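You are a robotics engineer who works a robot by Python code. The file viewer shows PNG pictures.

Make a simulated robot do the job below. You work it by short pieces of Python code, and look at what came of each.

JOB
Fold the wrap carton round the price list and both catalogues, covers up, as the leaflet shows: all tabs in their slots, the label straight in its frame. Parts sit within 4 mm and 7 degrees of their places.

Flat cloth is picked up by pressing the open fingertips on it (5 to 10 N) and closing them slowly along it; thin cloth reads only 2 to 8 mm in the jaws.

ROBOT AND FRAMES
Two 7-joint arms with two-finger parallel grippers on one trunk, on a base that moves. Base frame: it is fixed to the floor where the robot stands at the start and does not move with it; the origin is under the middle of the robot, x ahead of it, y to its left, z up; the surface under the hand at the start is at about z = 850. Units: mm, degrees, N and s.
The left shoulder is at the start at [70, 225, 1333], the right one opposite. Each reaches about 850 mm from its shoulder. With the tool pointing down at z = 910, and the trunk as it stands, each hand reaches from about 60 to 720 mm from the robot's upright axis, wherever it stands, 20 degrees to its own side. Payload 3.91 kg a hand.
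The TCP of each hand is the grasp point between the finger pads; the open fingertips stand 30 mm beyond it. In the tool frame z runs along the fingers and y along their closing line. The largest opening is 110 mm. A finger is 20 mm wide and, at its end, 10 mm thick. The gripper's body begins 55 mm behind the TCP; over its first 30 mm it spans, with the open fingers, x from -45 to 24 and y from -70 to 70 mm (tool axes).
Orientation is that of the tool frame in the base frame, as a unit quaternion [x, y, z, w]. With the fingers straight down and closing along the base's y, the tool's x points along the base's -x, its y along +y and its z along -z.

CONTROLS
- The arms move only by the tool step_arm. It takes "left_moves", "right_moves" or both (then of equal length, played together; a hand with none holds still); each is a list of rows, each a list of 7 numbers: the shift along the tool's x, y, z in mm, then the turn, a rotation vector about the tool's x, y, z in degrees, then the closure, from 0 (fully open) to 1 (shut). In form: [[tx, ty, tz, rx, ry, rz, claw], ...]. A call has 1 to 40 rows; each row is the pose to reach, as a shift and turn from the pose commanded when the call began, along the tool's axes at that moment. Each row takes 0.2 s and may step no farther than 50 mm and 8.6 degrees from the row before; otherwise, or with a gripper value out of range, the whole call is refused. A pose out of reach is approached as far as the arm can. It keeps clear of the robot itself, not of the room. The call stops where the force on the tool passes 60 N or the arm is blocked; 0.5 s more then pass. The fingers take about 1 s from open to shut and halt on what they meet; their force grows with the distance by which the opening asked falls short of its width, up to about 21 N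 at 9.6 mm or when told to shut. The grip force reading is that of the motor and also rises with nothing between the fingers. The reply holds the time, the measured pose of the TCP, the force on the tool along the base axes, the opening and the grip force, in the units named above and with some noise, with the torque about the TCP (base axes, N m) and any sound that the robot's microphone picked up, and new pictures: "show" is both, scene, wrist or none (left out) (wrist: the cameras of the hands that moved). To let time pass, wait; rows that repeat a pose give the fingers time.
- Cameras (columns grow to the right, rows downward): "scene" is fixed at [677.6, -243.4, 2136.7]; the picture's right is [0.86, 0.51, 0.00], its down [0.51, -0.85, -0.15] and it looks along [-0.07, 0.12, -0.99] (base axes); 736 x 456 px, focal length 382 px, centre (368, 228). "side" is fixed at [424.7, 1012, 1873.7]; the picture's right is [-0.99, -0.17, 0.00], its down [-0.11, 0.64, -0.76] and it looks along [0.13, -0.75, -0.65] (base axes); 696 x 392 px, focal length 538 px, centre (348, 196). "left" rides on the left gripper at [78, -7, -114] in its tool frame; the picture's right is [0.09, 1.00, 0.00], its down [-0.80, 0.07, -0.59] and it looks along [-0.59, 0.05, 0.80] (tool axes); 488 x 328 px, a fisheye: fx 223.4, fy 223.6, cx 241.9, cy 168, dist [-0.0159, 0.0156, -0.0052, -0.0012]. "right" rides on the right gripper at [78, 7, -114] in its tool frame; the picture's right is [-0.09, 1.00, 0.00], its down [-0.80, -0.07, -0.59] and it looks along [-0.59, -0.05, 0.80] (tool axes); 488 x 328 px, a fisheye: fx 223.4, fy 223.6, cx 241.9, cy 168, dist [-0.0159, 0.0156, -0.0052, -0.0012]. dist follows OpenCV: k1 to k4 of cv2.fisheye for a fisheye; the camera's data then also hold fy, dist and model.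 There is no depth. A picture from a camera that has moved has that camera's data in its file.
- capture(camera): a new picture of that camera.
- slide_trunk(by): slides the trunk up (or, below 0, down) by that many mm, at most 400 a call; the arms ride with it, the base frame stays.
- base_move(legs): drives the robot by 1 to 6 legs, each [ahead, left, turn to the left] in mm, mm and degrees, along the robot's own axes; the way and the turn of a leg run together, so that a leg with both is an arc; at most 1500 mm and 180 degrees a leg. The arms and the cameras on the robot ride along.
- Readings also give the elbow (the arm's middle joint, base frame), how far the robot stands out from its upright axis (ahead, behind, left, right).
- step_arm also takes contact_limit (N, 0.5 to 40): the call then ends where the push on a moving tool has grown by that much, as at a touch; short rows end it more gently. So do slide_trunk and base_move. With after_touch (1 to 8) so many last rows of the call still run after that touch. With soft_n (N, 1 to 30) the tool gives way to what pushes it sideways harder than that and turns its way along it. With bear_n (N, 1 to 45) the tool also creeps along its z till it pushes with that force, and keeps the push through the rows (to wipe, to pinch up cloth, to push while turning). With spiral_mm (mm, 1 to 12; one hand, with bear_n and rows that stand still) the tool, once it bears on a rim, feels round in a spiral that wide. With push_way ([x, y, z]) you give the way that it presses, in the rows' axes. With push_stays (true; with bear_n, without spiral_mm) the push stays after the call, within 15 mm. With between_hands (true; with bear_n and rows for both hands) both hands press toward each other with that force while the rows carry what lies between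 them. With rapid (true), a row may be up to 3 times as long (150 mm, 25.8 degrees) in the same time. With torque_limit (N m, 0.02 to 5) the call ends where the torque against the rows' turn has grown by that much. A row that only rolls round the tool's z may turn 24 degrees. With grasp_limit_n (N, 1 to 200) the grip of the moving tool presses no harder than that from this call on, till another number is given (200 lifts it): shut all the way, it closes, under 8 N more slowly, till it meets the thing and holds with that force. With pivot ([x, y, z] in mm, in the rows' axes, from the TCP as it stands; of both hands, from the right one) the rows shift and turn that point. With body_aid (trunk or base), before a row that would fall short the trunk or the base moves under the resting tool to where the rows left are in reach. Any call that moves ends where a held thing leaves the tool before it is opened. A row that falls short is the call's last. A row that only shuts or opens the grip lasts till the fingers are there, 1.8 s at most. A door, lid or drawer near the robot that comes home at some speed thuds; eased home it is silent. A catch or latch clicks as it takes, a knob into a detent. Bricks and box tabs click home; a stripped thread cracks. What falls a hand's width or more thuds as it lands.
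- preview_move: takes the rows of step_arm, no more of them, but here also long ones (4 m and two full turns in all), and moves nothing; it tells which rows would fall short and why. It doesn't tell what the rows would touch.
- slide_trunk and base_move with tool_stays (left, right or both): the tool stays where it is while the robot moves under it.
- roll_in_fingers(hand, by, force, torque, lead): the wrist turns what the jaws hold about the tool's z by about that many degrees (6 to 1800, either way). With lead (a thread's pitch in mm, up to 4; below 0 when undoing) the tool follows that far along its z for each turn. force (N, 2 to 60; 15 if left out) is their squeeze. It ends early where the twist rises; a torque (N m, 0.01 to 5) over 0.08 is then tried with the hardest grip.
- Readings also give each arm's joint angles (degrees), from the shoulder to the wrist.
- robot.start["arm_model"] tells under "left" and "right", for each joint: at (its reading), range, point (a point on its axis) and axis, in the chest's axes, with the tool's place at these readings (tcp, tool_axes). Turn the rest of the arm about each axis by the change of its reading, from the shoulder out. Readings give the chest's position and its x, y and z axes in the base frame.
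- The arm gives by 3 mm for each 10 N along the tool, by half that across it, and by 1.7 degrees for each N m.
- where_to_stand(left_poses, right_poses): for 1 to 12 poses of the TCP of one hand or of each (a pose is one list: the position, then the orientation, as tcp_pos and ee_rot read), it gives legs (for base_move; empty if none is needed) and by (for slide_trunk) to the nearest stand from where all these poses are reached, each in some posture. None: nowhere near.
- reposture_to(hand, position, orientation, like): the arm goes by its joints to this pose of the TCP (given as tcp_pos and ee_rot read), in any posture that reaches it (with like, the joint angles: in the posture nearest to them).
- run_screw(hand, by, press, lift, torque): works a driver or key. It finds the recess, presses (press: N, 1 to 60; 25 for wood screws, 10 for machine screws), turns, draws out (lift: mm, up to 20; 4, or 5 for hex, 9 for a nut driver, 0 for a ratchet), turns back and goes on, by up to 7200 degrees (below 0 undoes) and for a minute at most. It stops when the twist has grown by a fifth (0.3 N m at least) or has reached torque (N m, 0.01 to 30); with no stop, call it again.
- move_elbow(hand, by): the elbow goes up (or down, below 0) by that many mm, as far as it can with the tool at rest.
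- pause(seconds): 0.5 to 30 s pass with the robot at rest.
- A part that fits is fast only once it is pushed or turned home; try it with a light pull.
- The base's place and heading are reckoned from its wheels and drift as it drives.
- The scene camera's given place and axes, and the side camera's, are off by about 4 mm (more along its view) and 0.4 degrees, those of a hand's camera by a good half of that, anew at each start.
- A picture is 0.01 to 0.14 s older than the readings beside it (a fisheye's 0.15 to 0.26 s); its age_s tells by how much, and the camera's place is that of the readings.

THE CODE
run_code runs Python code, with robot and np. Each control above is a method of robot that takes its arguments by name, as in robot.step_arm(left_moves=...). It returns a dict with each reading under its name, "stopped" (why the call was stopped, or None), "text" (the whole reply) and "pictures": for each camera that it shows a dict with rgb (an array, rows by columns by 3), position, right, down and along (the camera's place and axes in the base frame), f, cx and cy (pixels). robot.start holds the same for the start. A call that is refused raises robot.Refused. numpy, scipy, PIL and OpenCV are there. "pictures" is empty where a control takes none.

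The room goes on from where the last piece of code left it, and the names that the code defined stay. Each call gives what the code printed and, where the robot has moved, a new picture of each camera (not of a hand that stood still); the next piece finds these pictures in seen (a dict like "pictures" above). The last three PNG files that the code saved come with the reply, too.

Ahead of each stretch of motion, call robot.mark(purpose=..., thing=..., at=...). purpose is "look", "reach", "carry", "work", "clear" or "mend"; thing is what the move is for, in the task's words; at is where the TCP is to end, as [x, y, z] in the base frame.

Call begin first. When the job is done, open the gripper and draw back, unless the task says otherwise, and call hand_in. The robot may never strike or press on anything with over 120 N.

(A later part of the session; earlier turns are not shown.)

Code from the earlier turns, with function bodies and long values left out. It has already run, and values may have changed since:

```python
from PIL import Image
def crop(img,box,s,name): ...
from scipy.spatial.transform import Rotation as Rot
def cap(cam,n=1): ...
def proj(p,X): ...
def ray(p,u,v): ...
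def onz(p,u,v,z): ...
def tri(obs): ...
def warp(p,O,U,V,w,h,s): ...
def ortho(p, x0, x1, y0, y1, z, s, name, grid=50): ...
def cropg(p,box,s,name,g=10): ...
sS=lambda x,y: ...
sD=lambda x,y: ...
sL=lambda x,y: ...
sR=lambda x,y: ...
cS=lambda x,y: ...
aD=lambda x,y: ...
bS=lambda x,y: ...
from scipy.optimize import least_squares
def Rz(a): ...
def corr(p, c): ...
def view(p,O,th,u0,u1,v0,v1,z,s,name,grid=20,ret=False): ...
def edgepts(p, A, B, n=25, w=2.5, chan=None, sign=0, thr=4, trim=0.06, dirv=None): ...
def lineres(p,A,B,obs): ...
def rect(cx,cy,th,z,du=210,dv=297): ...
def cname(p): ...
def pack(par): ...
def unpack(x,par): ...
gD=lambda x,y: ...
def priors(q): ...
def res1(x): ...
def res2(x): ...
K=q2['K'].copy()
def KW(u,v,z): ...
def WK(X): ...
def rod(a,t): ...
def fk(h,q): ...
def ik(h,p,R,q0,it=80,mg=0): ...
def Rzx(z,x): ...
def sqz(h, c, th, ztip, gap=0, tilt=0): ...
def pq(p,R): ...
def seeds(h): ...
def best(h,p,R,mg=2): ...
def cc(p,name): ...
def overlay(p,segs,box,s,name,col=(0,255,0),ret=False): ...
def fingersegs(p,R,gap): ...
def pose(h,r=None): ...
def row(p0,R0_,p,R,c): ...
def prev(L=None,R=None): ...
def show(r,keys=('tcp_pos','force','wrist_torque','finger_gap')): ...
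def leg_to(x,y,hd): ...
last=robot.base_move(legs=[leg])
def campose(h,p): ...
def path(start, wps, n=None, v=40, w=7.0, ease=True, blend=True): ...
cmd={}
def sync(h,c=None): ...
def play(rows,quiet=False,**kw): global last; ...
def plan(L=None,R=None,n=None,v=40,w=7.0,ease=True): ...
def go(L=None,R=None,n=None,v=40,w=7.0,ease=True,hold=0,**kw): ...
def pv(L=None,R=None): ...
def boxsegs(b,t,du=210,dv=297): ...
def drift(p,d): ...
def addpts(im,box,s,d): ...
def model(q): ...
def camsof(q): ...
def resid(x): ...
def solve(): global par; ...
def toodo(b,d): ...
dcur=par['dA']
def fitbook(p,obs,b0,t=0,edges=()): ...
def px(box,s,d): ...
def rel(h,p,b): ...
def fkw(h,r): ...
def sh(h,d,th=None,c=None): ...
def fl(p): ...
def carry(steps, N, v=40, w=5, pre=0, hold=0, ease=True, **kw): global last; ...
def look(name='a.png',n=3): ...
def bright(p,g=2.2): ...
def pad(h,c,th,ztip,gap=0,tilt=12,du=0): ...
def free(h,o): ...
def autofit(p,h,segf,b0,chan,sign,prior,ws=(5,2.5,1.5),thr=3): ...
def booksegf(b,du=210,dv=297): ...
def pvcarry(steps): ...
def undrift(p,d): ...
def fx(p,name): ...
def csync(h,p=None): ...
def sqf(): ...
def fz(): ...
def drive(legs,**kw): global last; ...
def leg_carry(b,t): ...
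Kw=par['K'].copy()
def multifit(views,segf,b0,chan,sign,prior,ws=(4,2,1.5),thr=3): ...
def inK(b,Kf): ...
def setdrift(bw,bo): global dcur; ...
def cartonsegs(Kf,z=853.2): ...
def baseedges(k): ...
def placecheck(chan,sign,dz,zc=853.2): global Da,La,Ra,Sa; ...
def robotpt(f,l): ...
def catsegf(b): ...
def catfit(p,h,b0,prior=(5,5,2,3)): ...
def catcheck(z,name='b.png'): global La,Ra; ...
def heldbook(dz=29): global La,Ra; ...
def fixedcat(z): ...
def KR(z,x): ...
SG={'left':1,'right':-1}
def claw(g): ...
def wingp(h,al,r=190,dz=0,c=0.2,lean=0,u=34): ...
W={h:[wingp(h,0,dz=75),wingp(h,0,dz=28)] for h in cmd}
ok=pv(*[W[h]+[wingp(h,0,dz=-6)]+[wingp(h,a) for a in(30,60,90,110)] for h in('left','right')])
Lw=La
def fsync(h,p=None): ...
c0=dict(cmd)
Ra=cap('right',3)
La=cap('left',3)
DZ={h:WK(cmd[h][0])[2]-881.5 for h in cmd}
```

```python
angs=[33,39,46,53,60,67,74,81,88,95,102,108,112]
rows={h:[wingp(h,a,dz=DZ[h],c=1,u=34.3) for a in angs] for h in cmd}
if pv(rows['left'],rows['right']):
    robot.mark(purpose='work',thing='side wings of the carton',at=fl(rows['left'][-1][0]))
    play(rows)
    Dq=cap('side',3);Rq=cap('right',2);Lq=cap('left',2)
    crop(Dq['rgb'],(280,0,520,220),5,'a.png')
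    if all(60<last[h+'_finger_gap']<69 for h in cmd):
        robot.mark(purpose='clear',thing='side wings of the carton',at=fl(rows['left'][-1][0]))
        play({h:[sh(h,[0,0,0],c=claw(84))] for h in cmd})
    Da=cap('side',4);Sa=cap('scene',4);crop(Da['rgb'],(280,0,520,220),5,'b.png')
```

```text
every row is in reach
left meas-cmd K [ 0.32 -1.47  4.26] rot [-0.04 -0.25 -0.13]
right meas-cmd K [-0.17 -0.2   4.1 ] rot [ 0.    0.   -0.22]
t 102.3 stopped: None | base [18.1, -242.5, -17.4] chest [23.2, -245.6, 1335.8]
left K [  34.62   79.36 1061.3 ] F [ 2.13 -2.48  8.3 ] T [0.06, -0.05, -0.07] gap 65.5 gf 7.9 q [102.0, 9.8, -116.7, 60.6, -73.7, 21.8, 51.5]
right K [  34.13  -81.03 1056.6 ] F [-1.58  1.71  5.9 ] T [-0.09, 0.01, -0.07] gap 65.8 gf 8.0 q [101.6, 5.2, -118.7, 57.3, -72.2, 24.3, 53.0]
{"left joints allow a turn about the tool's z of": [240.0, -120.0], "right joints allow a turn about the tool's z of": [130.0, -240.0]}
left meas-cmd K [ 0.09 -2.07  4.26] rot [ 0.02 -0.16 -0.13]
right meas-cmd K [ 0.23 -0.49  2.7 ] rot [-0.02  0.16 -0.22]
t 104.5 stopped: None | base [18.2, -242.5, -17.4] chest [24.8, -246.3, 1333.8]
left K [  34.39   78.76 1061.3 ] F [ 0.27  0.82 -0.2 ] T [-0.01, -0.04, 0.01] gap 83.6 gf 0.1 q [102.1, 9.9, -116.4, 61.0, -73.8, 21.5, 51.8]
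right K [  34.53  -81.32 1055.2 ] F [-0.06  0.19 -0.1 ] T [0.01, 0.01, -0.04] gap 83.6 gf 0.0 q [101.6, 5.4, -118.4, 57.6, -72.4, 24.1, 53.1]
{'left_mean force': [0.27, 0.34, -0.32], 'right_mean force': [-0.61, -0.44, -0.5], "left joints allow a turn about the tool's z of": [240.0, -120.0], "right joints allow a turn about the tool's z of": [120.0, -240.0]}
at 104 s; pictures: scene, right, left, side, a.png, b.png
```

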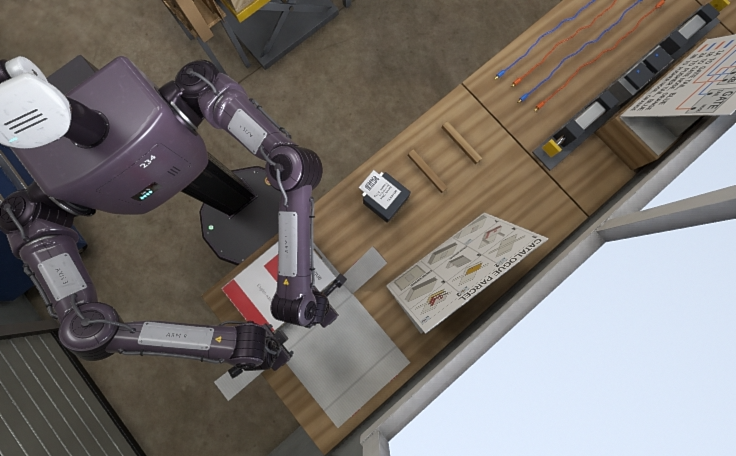

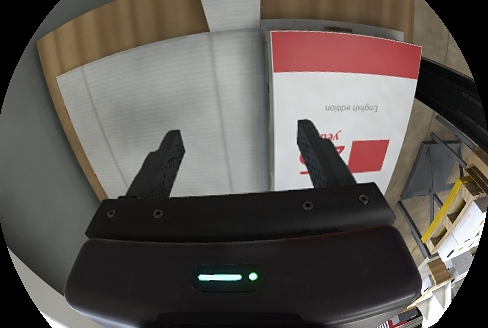

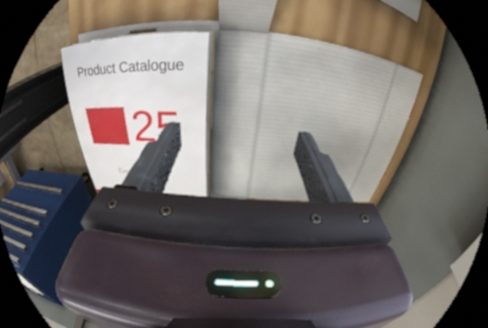

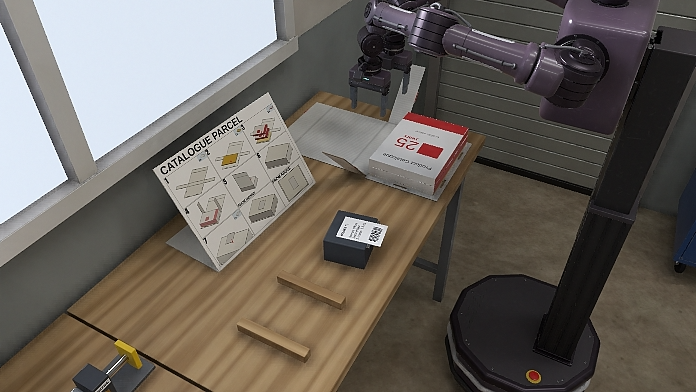

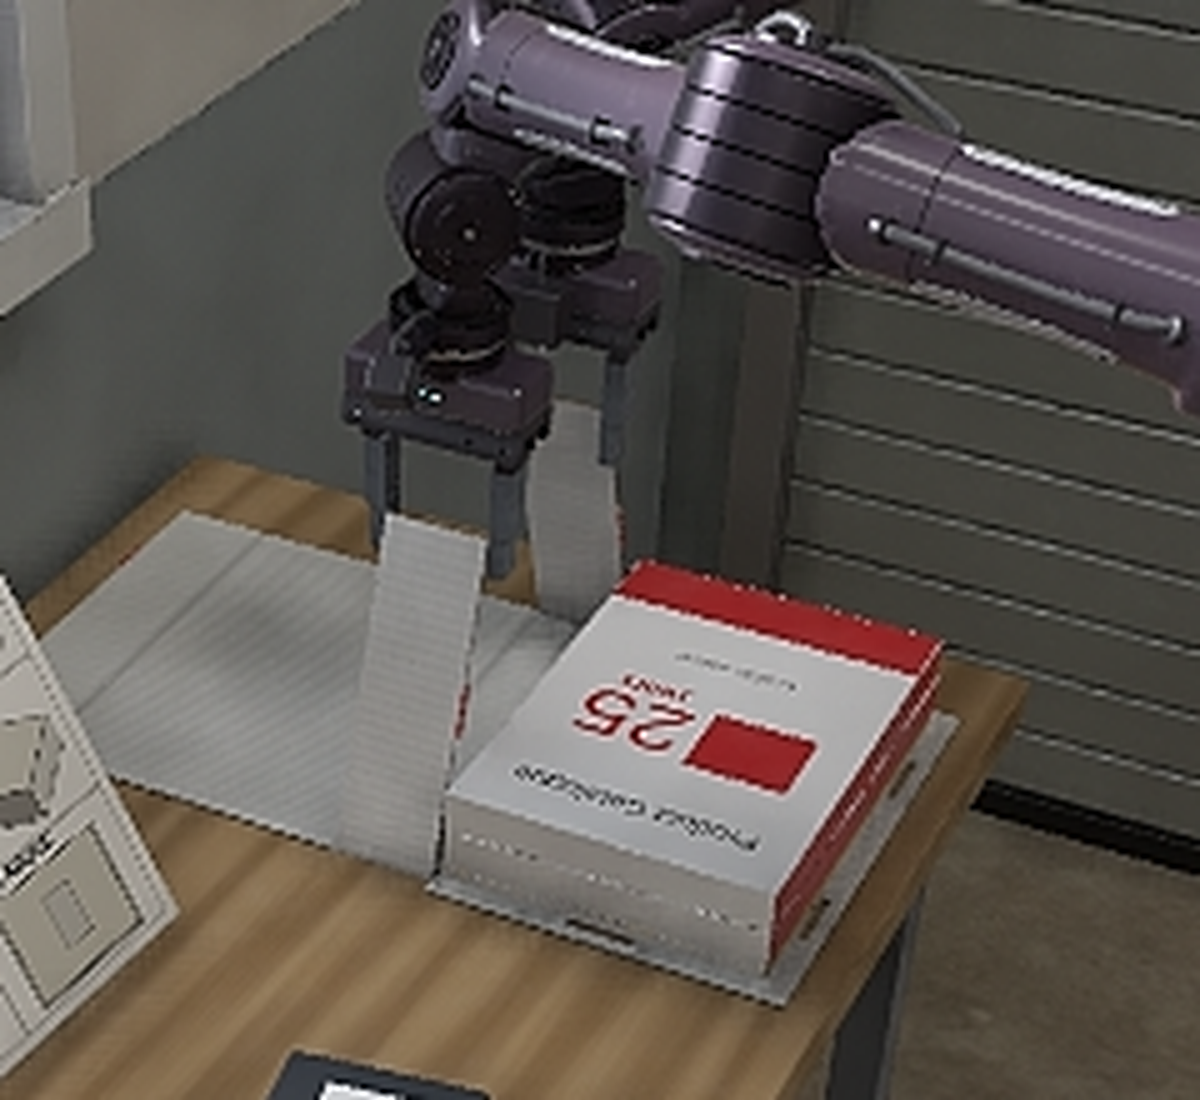

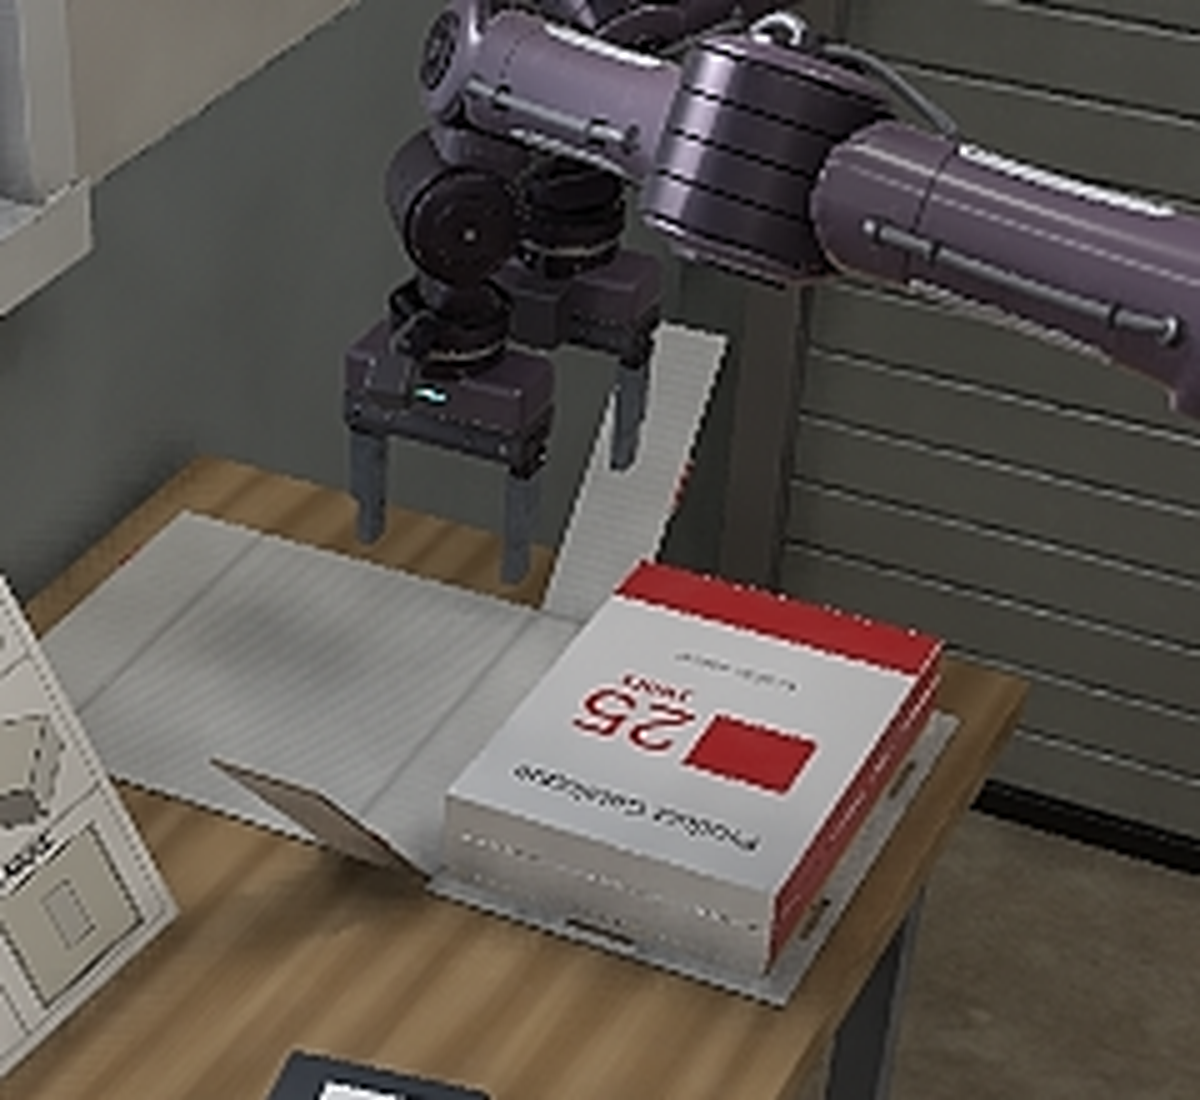

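```python
def fx(p,name): return undrift(cc(p,name),dcur)
setdrift(Kw,K[:3].copy())
def wingpt(h,al,phi,r,w):
    # point of the wing: r from its crease, w from the back crease; al wing fold, phi back wall fold
    a=np.radians(al);f=np.radians(phi);n=r*np.sin(a)
    return KW(-0.7+w*np.cos(f)-n*np.sin(f),SG[h]*(152+r*np.cos(a)),852.4+w*np.sin(f)+n*np.cos(f))
def wingsegs(h,al,phi):
    c=[wingpt(h,al,phi,r,w) for r,w in((0,1.4),(213.5,1.4),(213.5,67.9),(0,67.9))];return [(c[i-1],c[i]) for i in range(4)]
Sf=fx(Sa,'scene');Df=fx(Da,'side')
AL={}
for h,o in(('left',[(Df,67.9,(280+211/5,760/5)),(Sf,1.4,(375,247)),(Sf,67.9,(388,264))]),('right',[(Df,1.4,(280+728/5,338/5)),(Sf,1.4,(214,383)),(Sf,67.9,(227,401))])):
    s=least_squares(lambda a:np.concatenate([proj(p,wingpt(h,a[0],0,213.5,w))-uv for p,w,uv in o]),[45]);AL[h]=s.x[0];print(h,s.x,s.fun)
def pinchp(h,al,phi,lean,c,back=0,r=204.5,w=59,fw=0):
    sg=SG[h];t=np.radians(lean);R=KR([np.tan(np.radians(fw)),-sg*np.sin(t),-np.cos(t)],[-1,0,0])
    return wingpt(h,al,phi,r,w)-R[:,2]*(21+back),R,c
W={h:[pinchp(h,AL[h]+3,0,22,claw(70),42),pinchp(h,AL[h],0,25,claw(50)),pinchp(h,70,0,15,claw(25)),pinchp(h,90,0,0,1)]+[pinchp(h,90,f,0,1) for f in(15,30,45,60,75,85)] for h in cmd}
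pv(W['left'],W['right'])
overlay(Df,wingsegs('left',AL['left'],0)+wingsegs('right',AL['right'],0)+cartonsegs(K),(280,40,500,220),6,'a.png')
Ra=cap('right',3);La=cap('left',3)
Image.fromarray(np.vstack([view(cc(La,'left'),K[:2],K[2],-250,100,90,200,853.7,4,'',10,True).transpose(1,0,2)[::-1],view(cc(Ra,'right'),K[:2],K[2],-250,100,-200,-90,853.7,4,'',10,True).transpose(1,0,2)[::-1]])).save('b.png')
```

```text
drift [-17.2   -6.11  -0.97] K [ 563.68 -403.39  -17.28  853.53]
left [47.59] [ 0.05  0.63 -2.08 -0.84 -0.37 -0.83]
right [46.92] [ 0.31  0.65 -0.31 -0.35  1.07  0.51]
every row is in reach
at 104 s; pictures: scene, side, a.png, b.png
```

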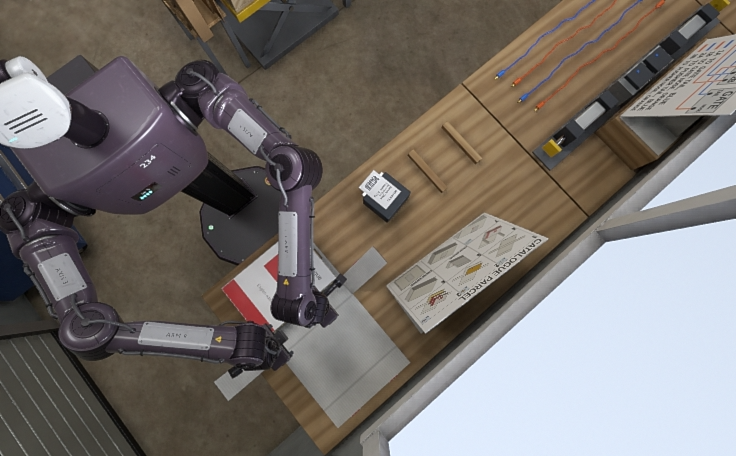

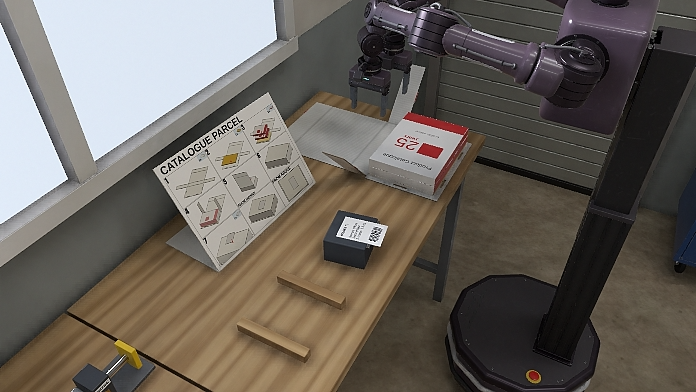

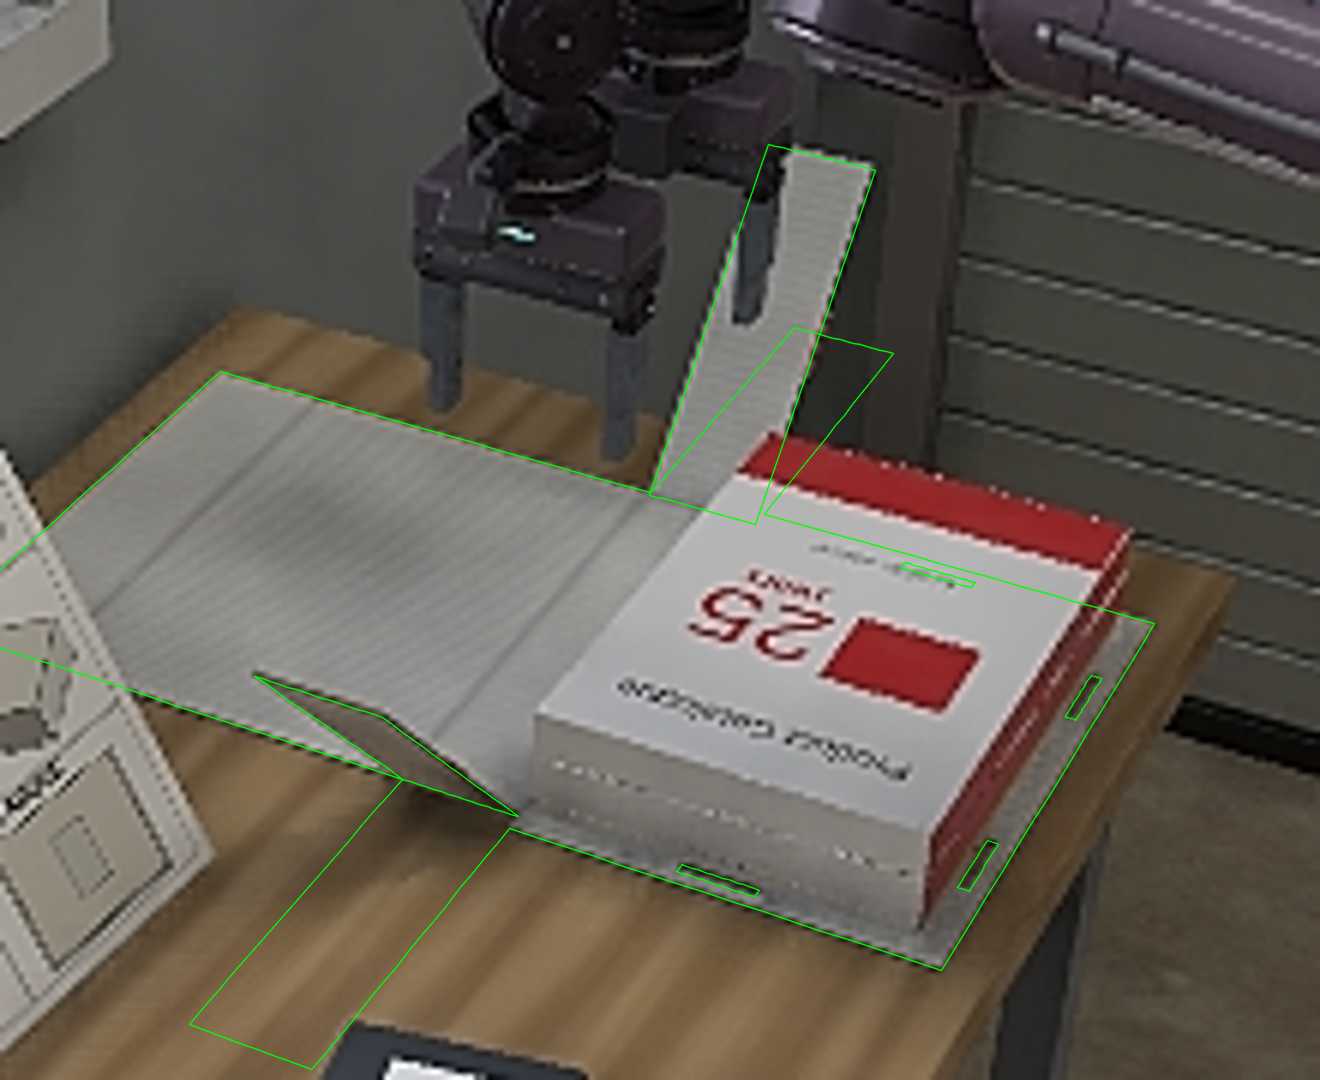

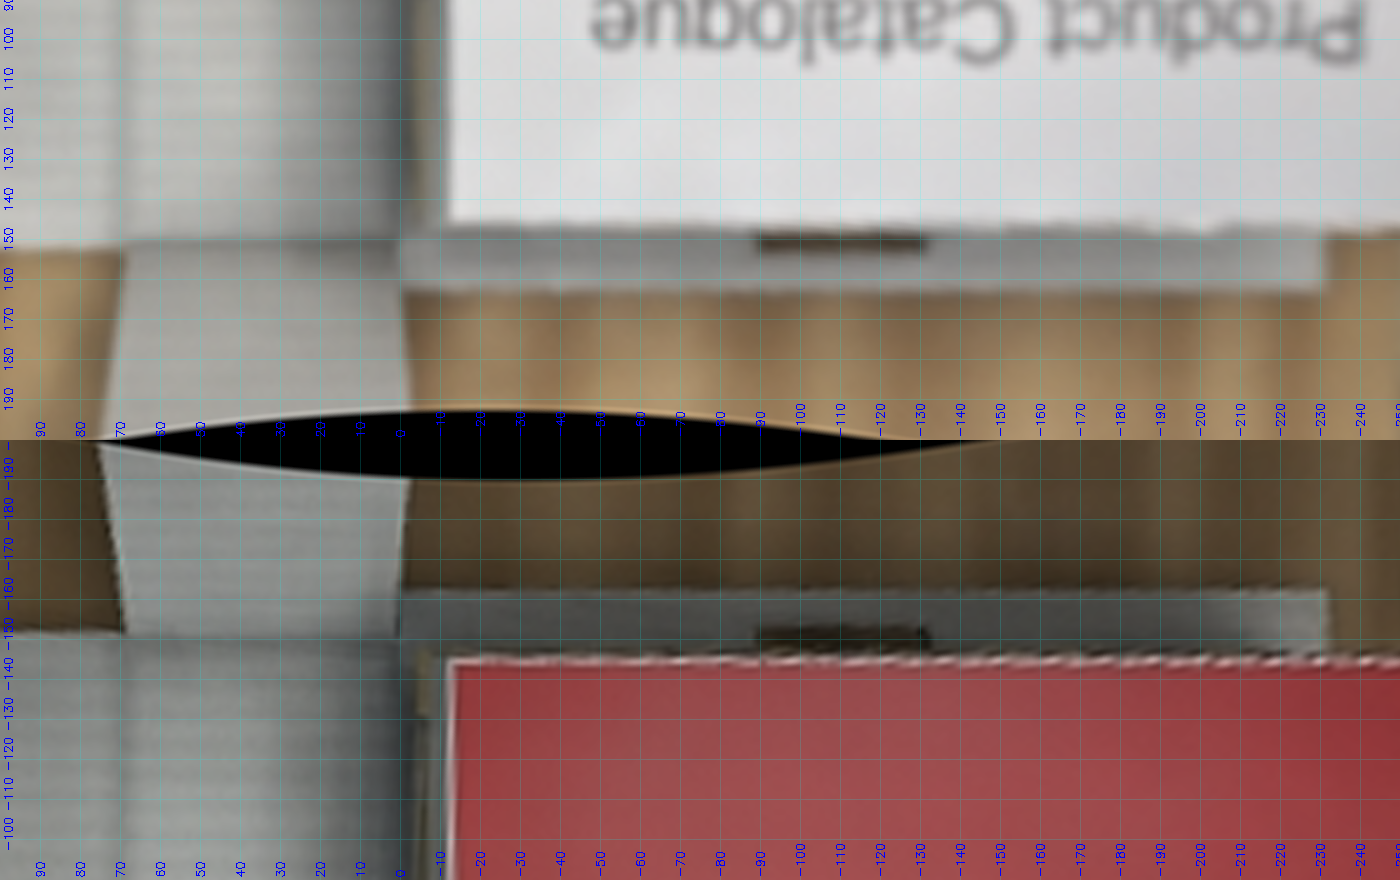

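```python
fsync('left',La);fsync('right',Ra)
robot.mark(purpose='reach',thing='side wings of the carton',at=fl(W['left'][1][0]))
rows={h:path(cmd[h],W[h][:2],15,w=7.8) for h in cmd}
play(rows)
Ra=cap('right',3);La=cap('left',3)
Image.fromarray(np.vstack([overlay(cc(p,h),wingsegs(h,AL[h],0),(60,0,430,210),3,'',ret=True) for h,p in(('right',Ra),('left',La))])).save('a.png')
for h,p in(('left',La),('right',Ra)): print(h,Rz(K[2]).T@(campose(h,p)[0]-cmd[h][0]))
```

```text
left meas-cmd K [ 0.61  4.49 -4.93] rot [-0.22 -0.08  0.09]
right meas-cmd K [ 2.13 -6.45 -4.59] rot [-0.21 -0.08 -0.06]
t 108.1 stopped: None | base [18.1, -242.5, -17.4] chest [23.6, -245.9, 1335.1]
left K [  58.91  303.27 1017.5 ] F [ 0.13  0.25 -0.4 ] T [-0.03, -0.02, 0.01] gap 50.5 gf 0.0 q [90.8, 33.6, -115.2, 40.4, -67.8, 43.8, 103.0]
right K [  60.43 -307.01 1016.2 ] F [ 0.11 -1.01 -0.1 ] T [-0.01, 0.01, -0.01] gap 51.7 gf 0.1 q [90.0, 32.7, -111.5, 42.0, -68.6, 40.1, 104.3]
{"left joints allow a turn about the tool's z of": [300.0, -80.0], "right joints allow a turn about the tool's z of": [80.0, -310.0]}
left [ 2.31  5.42 -4.64]
right [ 0.91 -5.   -3.15]
at 108 s; pictures: scene, right, left, side, a.png
```

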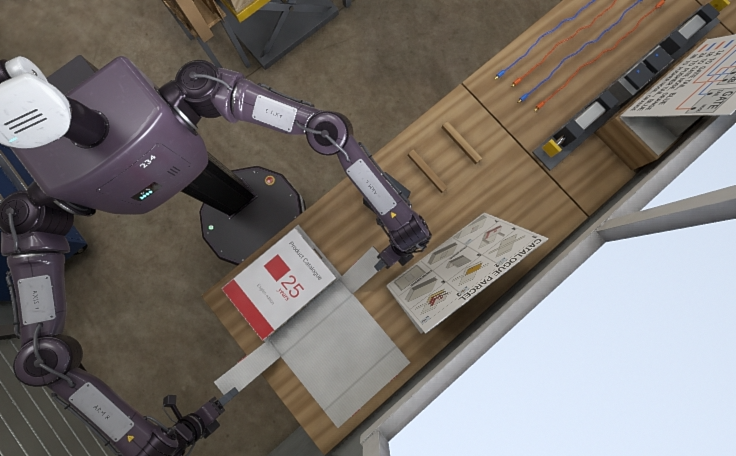

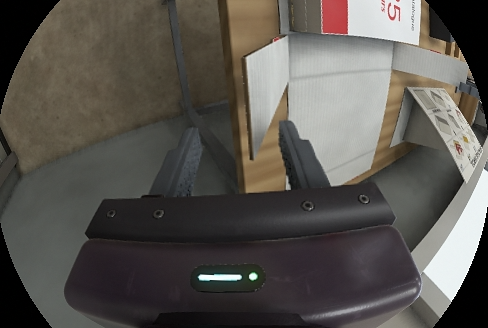

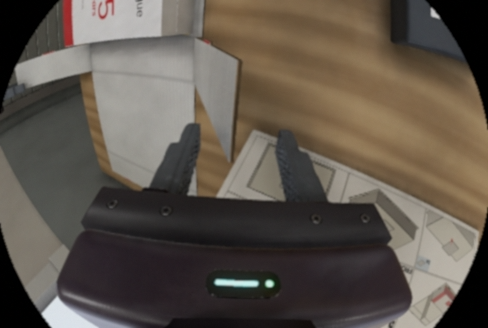

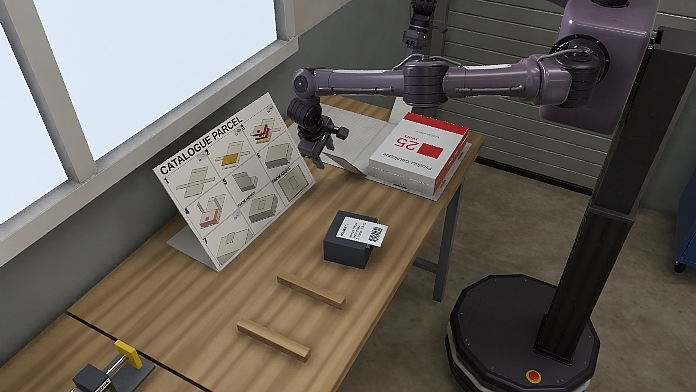

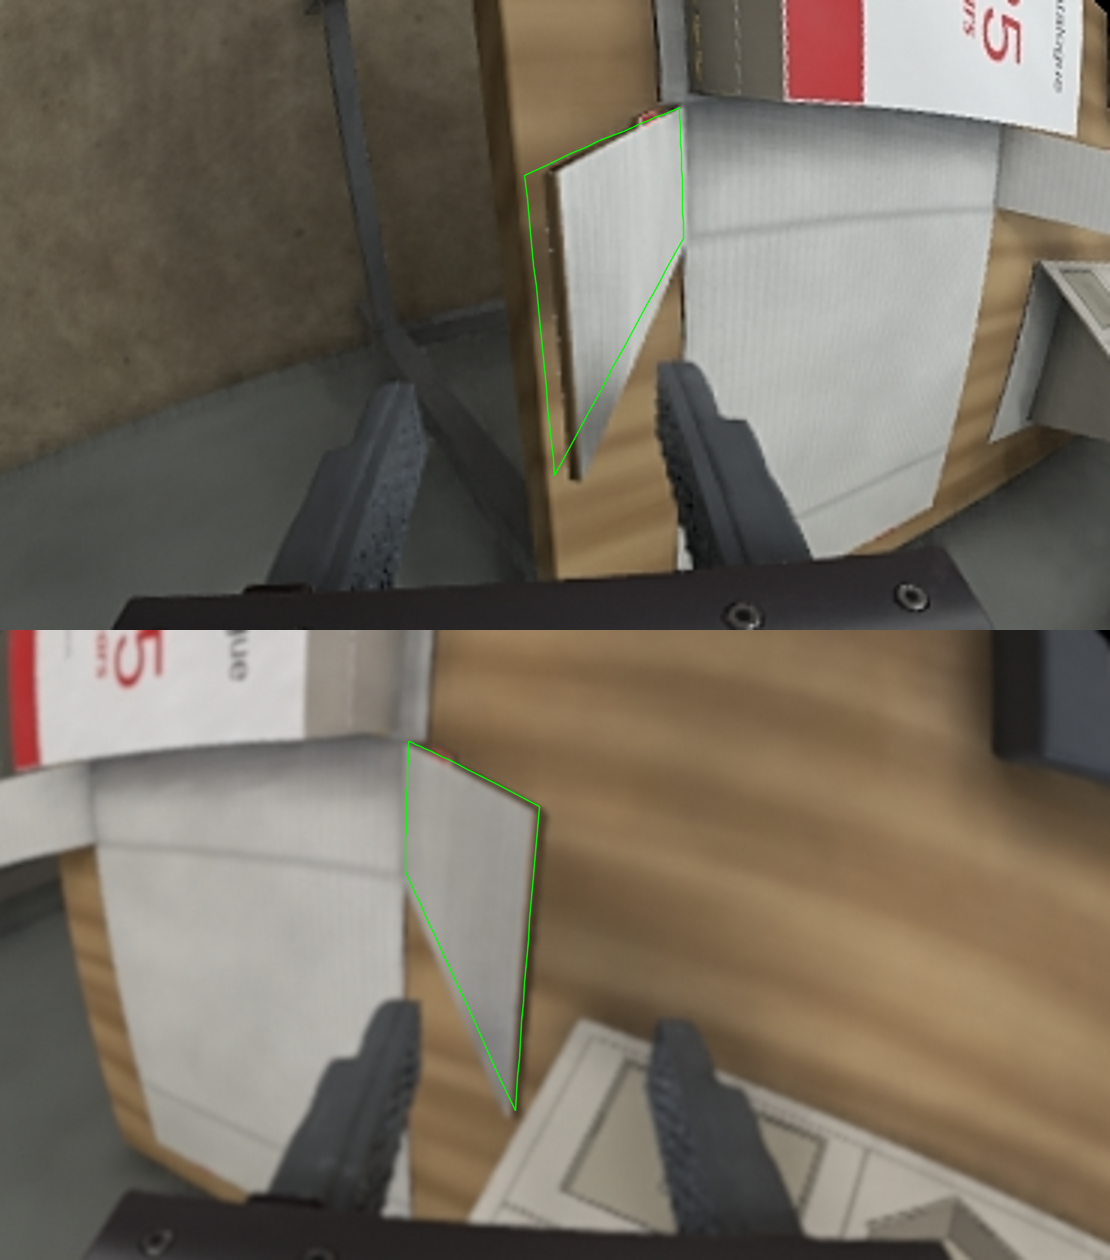

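```python
fsync('left',La);fsync('right',Ra)
seq=[(51,23,40),(57,19,30),(64,15,22),(71,11,16),(78,7,13),(84,3,13),(88,1,13),(90,0,13)]
rows={h:[pinchp(h,a,0,l,claw(g)) for a,l,g in seq] for h in cmd}
robot.mark(purpose='work',thing='side wings of the carton',at=fl(rows['left'][-1][0]))
play(rows)
Ra=cap('right',3);La=cap('left',3)
Image.fromarray(np.hstack([overlay(cc(p,h),wingsegs(h,90,0),(170,0,310,210),5,'',ret=True) for h,p in(('right',Ra),('left',La))])).save('a.png')
for h,p in(('left',La),('right',Ra)): print(h,Rz(K[2]).T@(campose(h,p)[0]-cmd[h][0]))
```

```text
left meas-cmd K [-2.84 -2.28 -2.2 ] rot [0.23 0.03 0.25]
right meas-cmd K [-0.42  0.66 -1.7 ] rot [ 0.31  0.28 -0.08]
t 110.2 stopped: None | base [18.1, -242.5, -17.4] chest [24.6, -246.7, 1335.8]
left K [  55.46  149.72 1075.7 ] F [-0.05  0.51 -0.5 ] T [-0.04, -0.02, 0.01] gap 14.9 gf 0.5 q [103.8, 15.2, -119.6, 57.4, -75.0, 24.8, 132.5]
right K [  57.88 -151.34 1076.2 ] F [ 0.24 -0.76  0.7 ] T [0.03, 0.05, -0.01] gap 13.4 gf 0.1 q [103.6, 11.2, -120.4, 54.6, -74.4, 26.7, 133.3]
{"left joints allow a turn about the tool's z of": [320.0, -40.0], "right joints allow a turn about the tool's z of": [40.0, -320.0]}
left [-2.62 -2.42 -1.21]
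right [-0.41  1.85 -0.04]
at 110 s; pictures: scene, right, left, side, a.png
```

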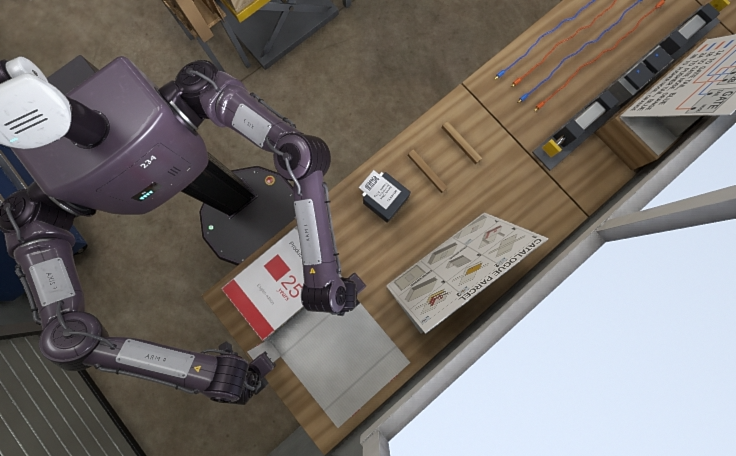

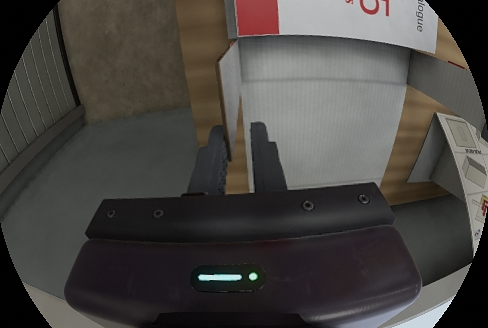

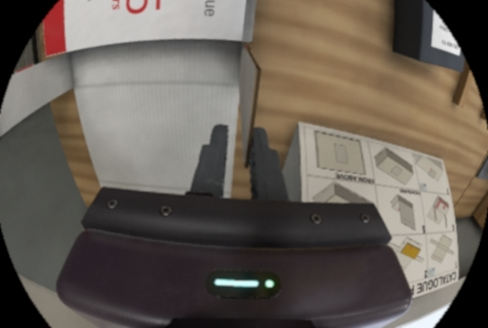

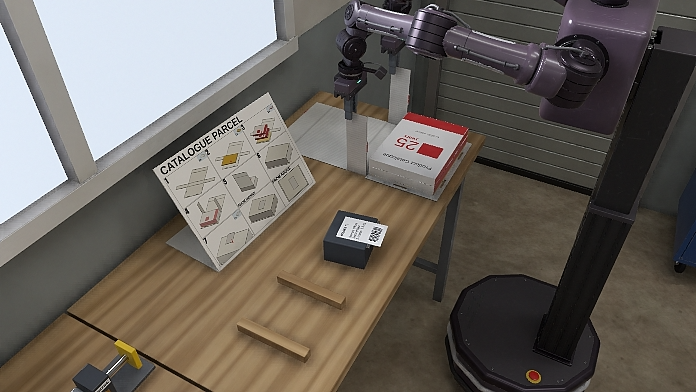

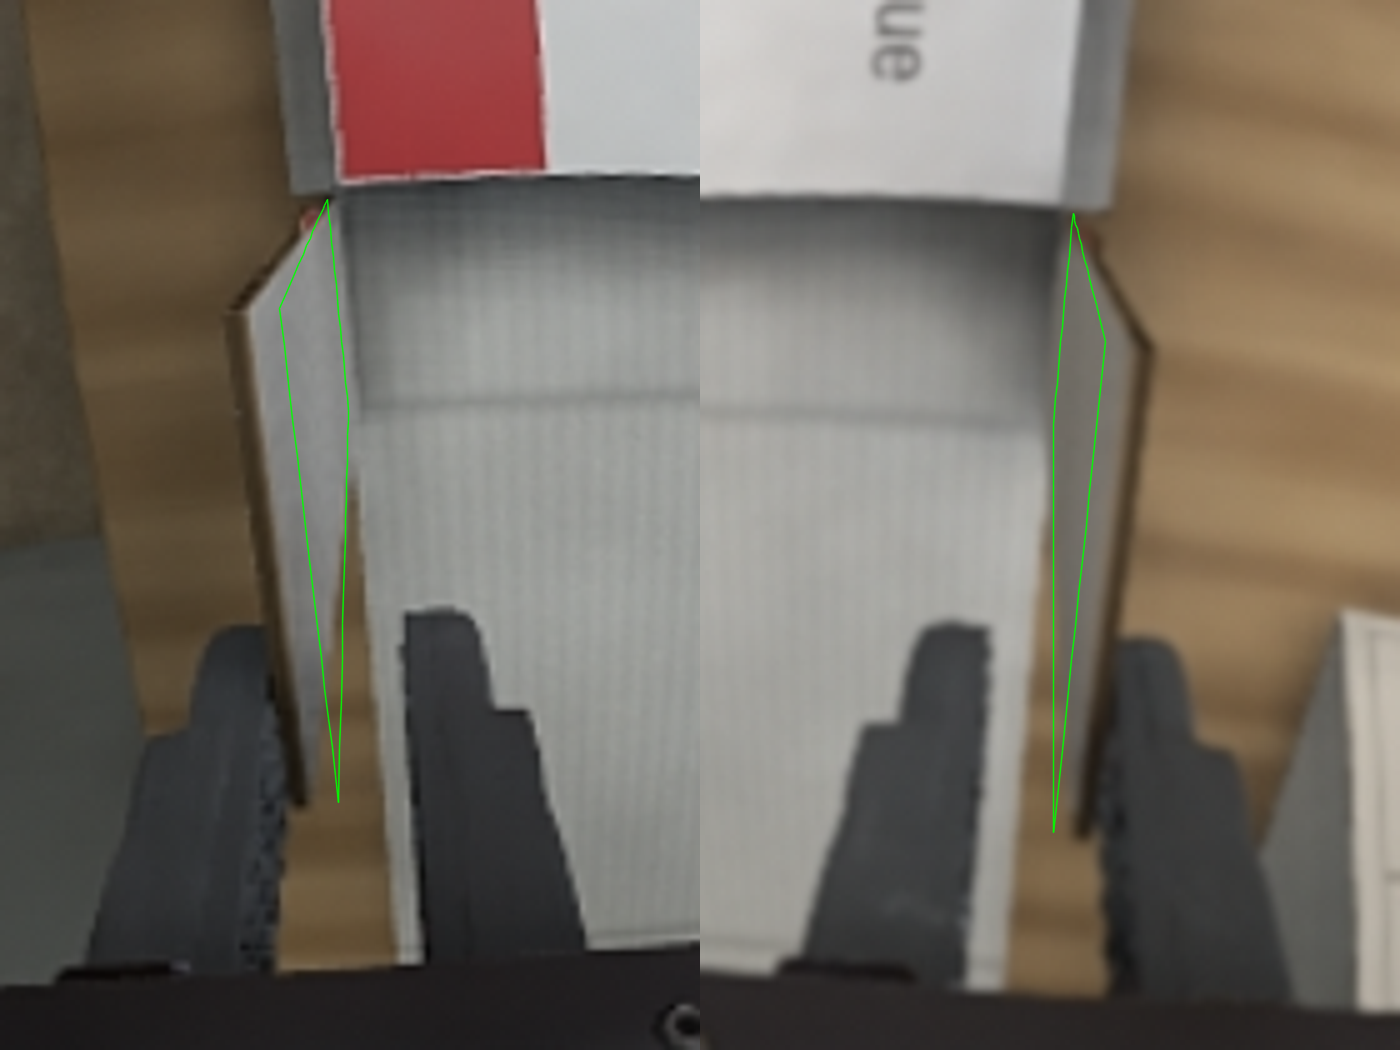

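```python
fsync('left',La);fsync('right',Ra)
robot.mark(purpose='work',thing='back wall and side wings',at=fl(pinchp('left',90,84,0,1)[0]))
play({h:[pinchp(h,89.6,0,0,claw(13)),pinchp(h,89.6,0,0,1),pinchp(h,89.6,0,0,1)] for h in cmd},grasp_limit_n=10)
play({h:[pinchp(h,89.6,f,0,1) for f in(2,5,10,15,20,25,30,35,38)] for h in cmd})
def wlook(phi,al=90):
    global Ra,La,Da,Sa
    Ra=cap('right',3);La=cap('left',3);Da=cap('side',4)
    Image.fromarray(np.hstack([overlay(cc(p,h),wingsegs(h,al,phi),(170,0,310,210),5,'',ret=True) for h,p in(('right',Ra),('left',La))])).save('a.png')
    overlay(fx(Da,'side'),wingsegs('left',al,phi),(280,0,520,220),5,'b.png')
    for h,p in(('left',La),('right',Ra)): print(h,'cam-cmd',Rz(K[2]).T@(campose(h,p)[0]-cmd[h][0]))
wlook(38,89.6)
```

```text
left meas-cmd K [ 1.87 -0.67 -0.8 ] rot [-0.44 -0.18 -0.08]
right meas-cmd K [-1.42 -2.1  -0.4 ] rot [0.32 0.16 0.03]
t 112.1 stopped: None | base [18.1, -242.5, -17.4] chest [24.5, -246.7, 1335.8]
left K [  60.17  152.76 1077.1 ] F [ 1.01 -0.21  2.1 ] T [-0.1, 0.01, 0.05] gap 2.3 gf 10.5 q [103.7, 15.7, -119.5, 56.9, -74.7, 25.0, 131.5]
right K [  56.88 -155.53 1077.5 ] F [-1.63  0.54  0.  ] T [0.08, -0.01, 0.01] gap 2.5 gf 11.3 q [103.6, 11.9, -120.3, 55.0, -74.2, 26.5, 133.0]
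{'left_mean force': [1.01, -0.86, 1.28], 'right_mean force': [-1.73, 0.61, -0.04], "left joints allow a turn about the tool's z of": [320.0, -40.0], "right joints allow a turn about the tool's z of": [40.0, -320.0]}
left meas-cmd K [ 0.47  2.03 -0.57] rot [-0.29 -0.39 -0.22]
right meas-cmd K [-1.72 -2.94 -0.27] rot [-0.04 -0.47  0.14]
t 114.3 stopped: None | base [18.1, -242.5, -17.4] chest [22.9, -246.3, 1334.9]
left K [ -79.64  155.46 1070.3 ] F [ 0.63 -0.33 -0.1 ] T [-0.16, -0.12, -0.02] gap 2.5 gf 10.4 q [110.3, 36.4, -116.7, 102.0, -72.1, 12.4, 154.1]
right K [ -81.83 -156.36 1070.6 ] F [1.28 0.61 2.  ] T [0.1, -0.24, 0.06] gap 2.4 gf 9.9 q [109.6, 32.5, -115.8, 100.9, -72.0, 12.6, 156.4]
{"left joints allow a turn about the tool's z of": [330.0, -20.0], "right joints allow a turn about the tool's z of": [20.0, -340.0]}
left cam-cmd [-0.06  1.42 -0.05]
right cam-cmd [-0.51 -1.14  1.4 ]
at 114 s; pictures: scene, right, left, side, a.png, b.png
```

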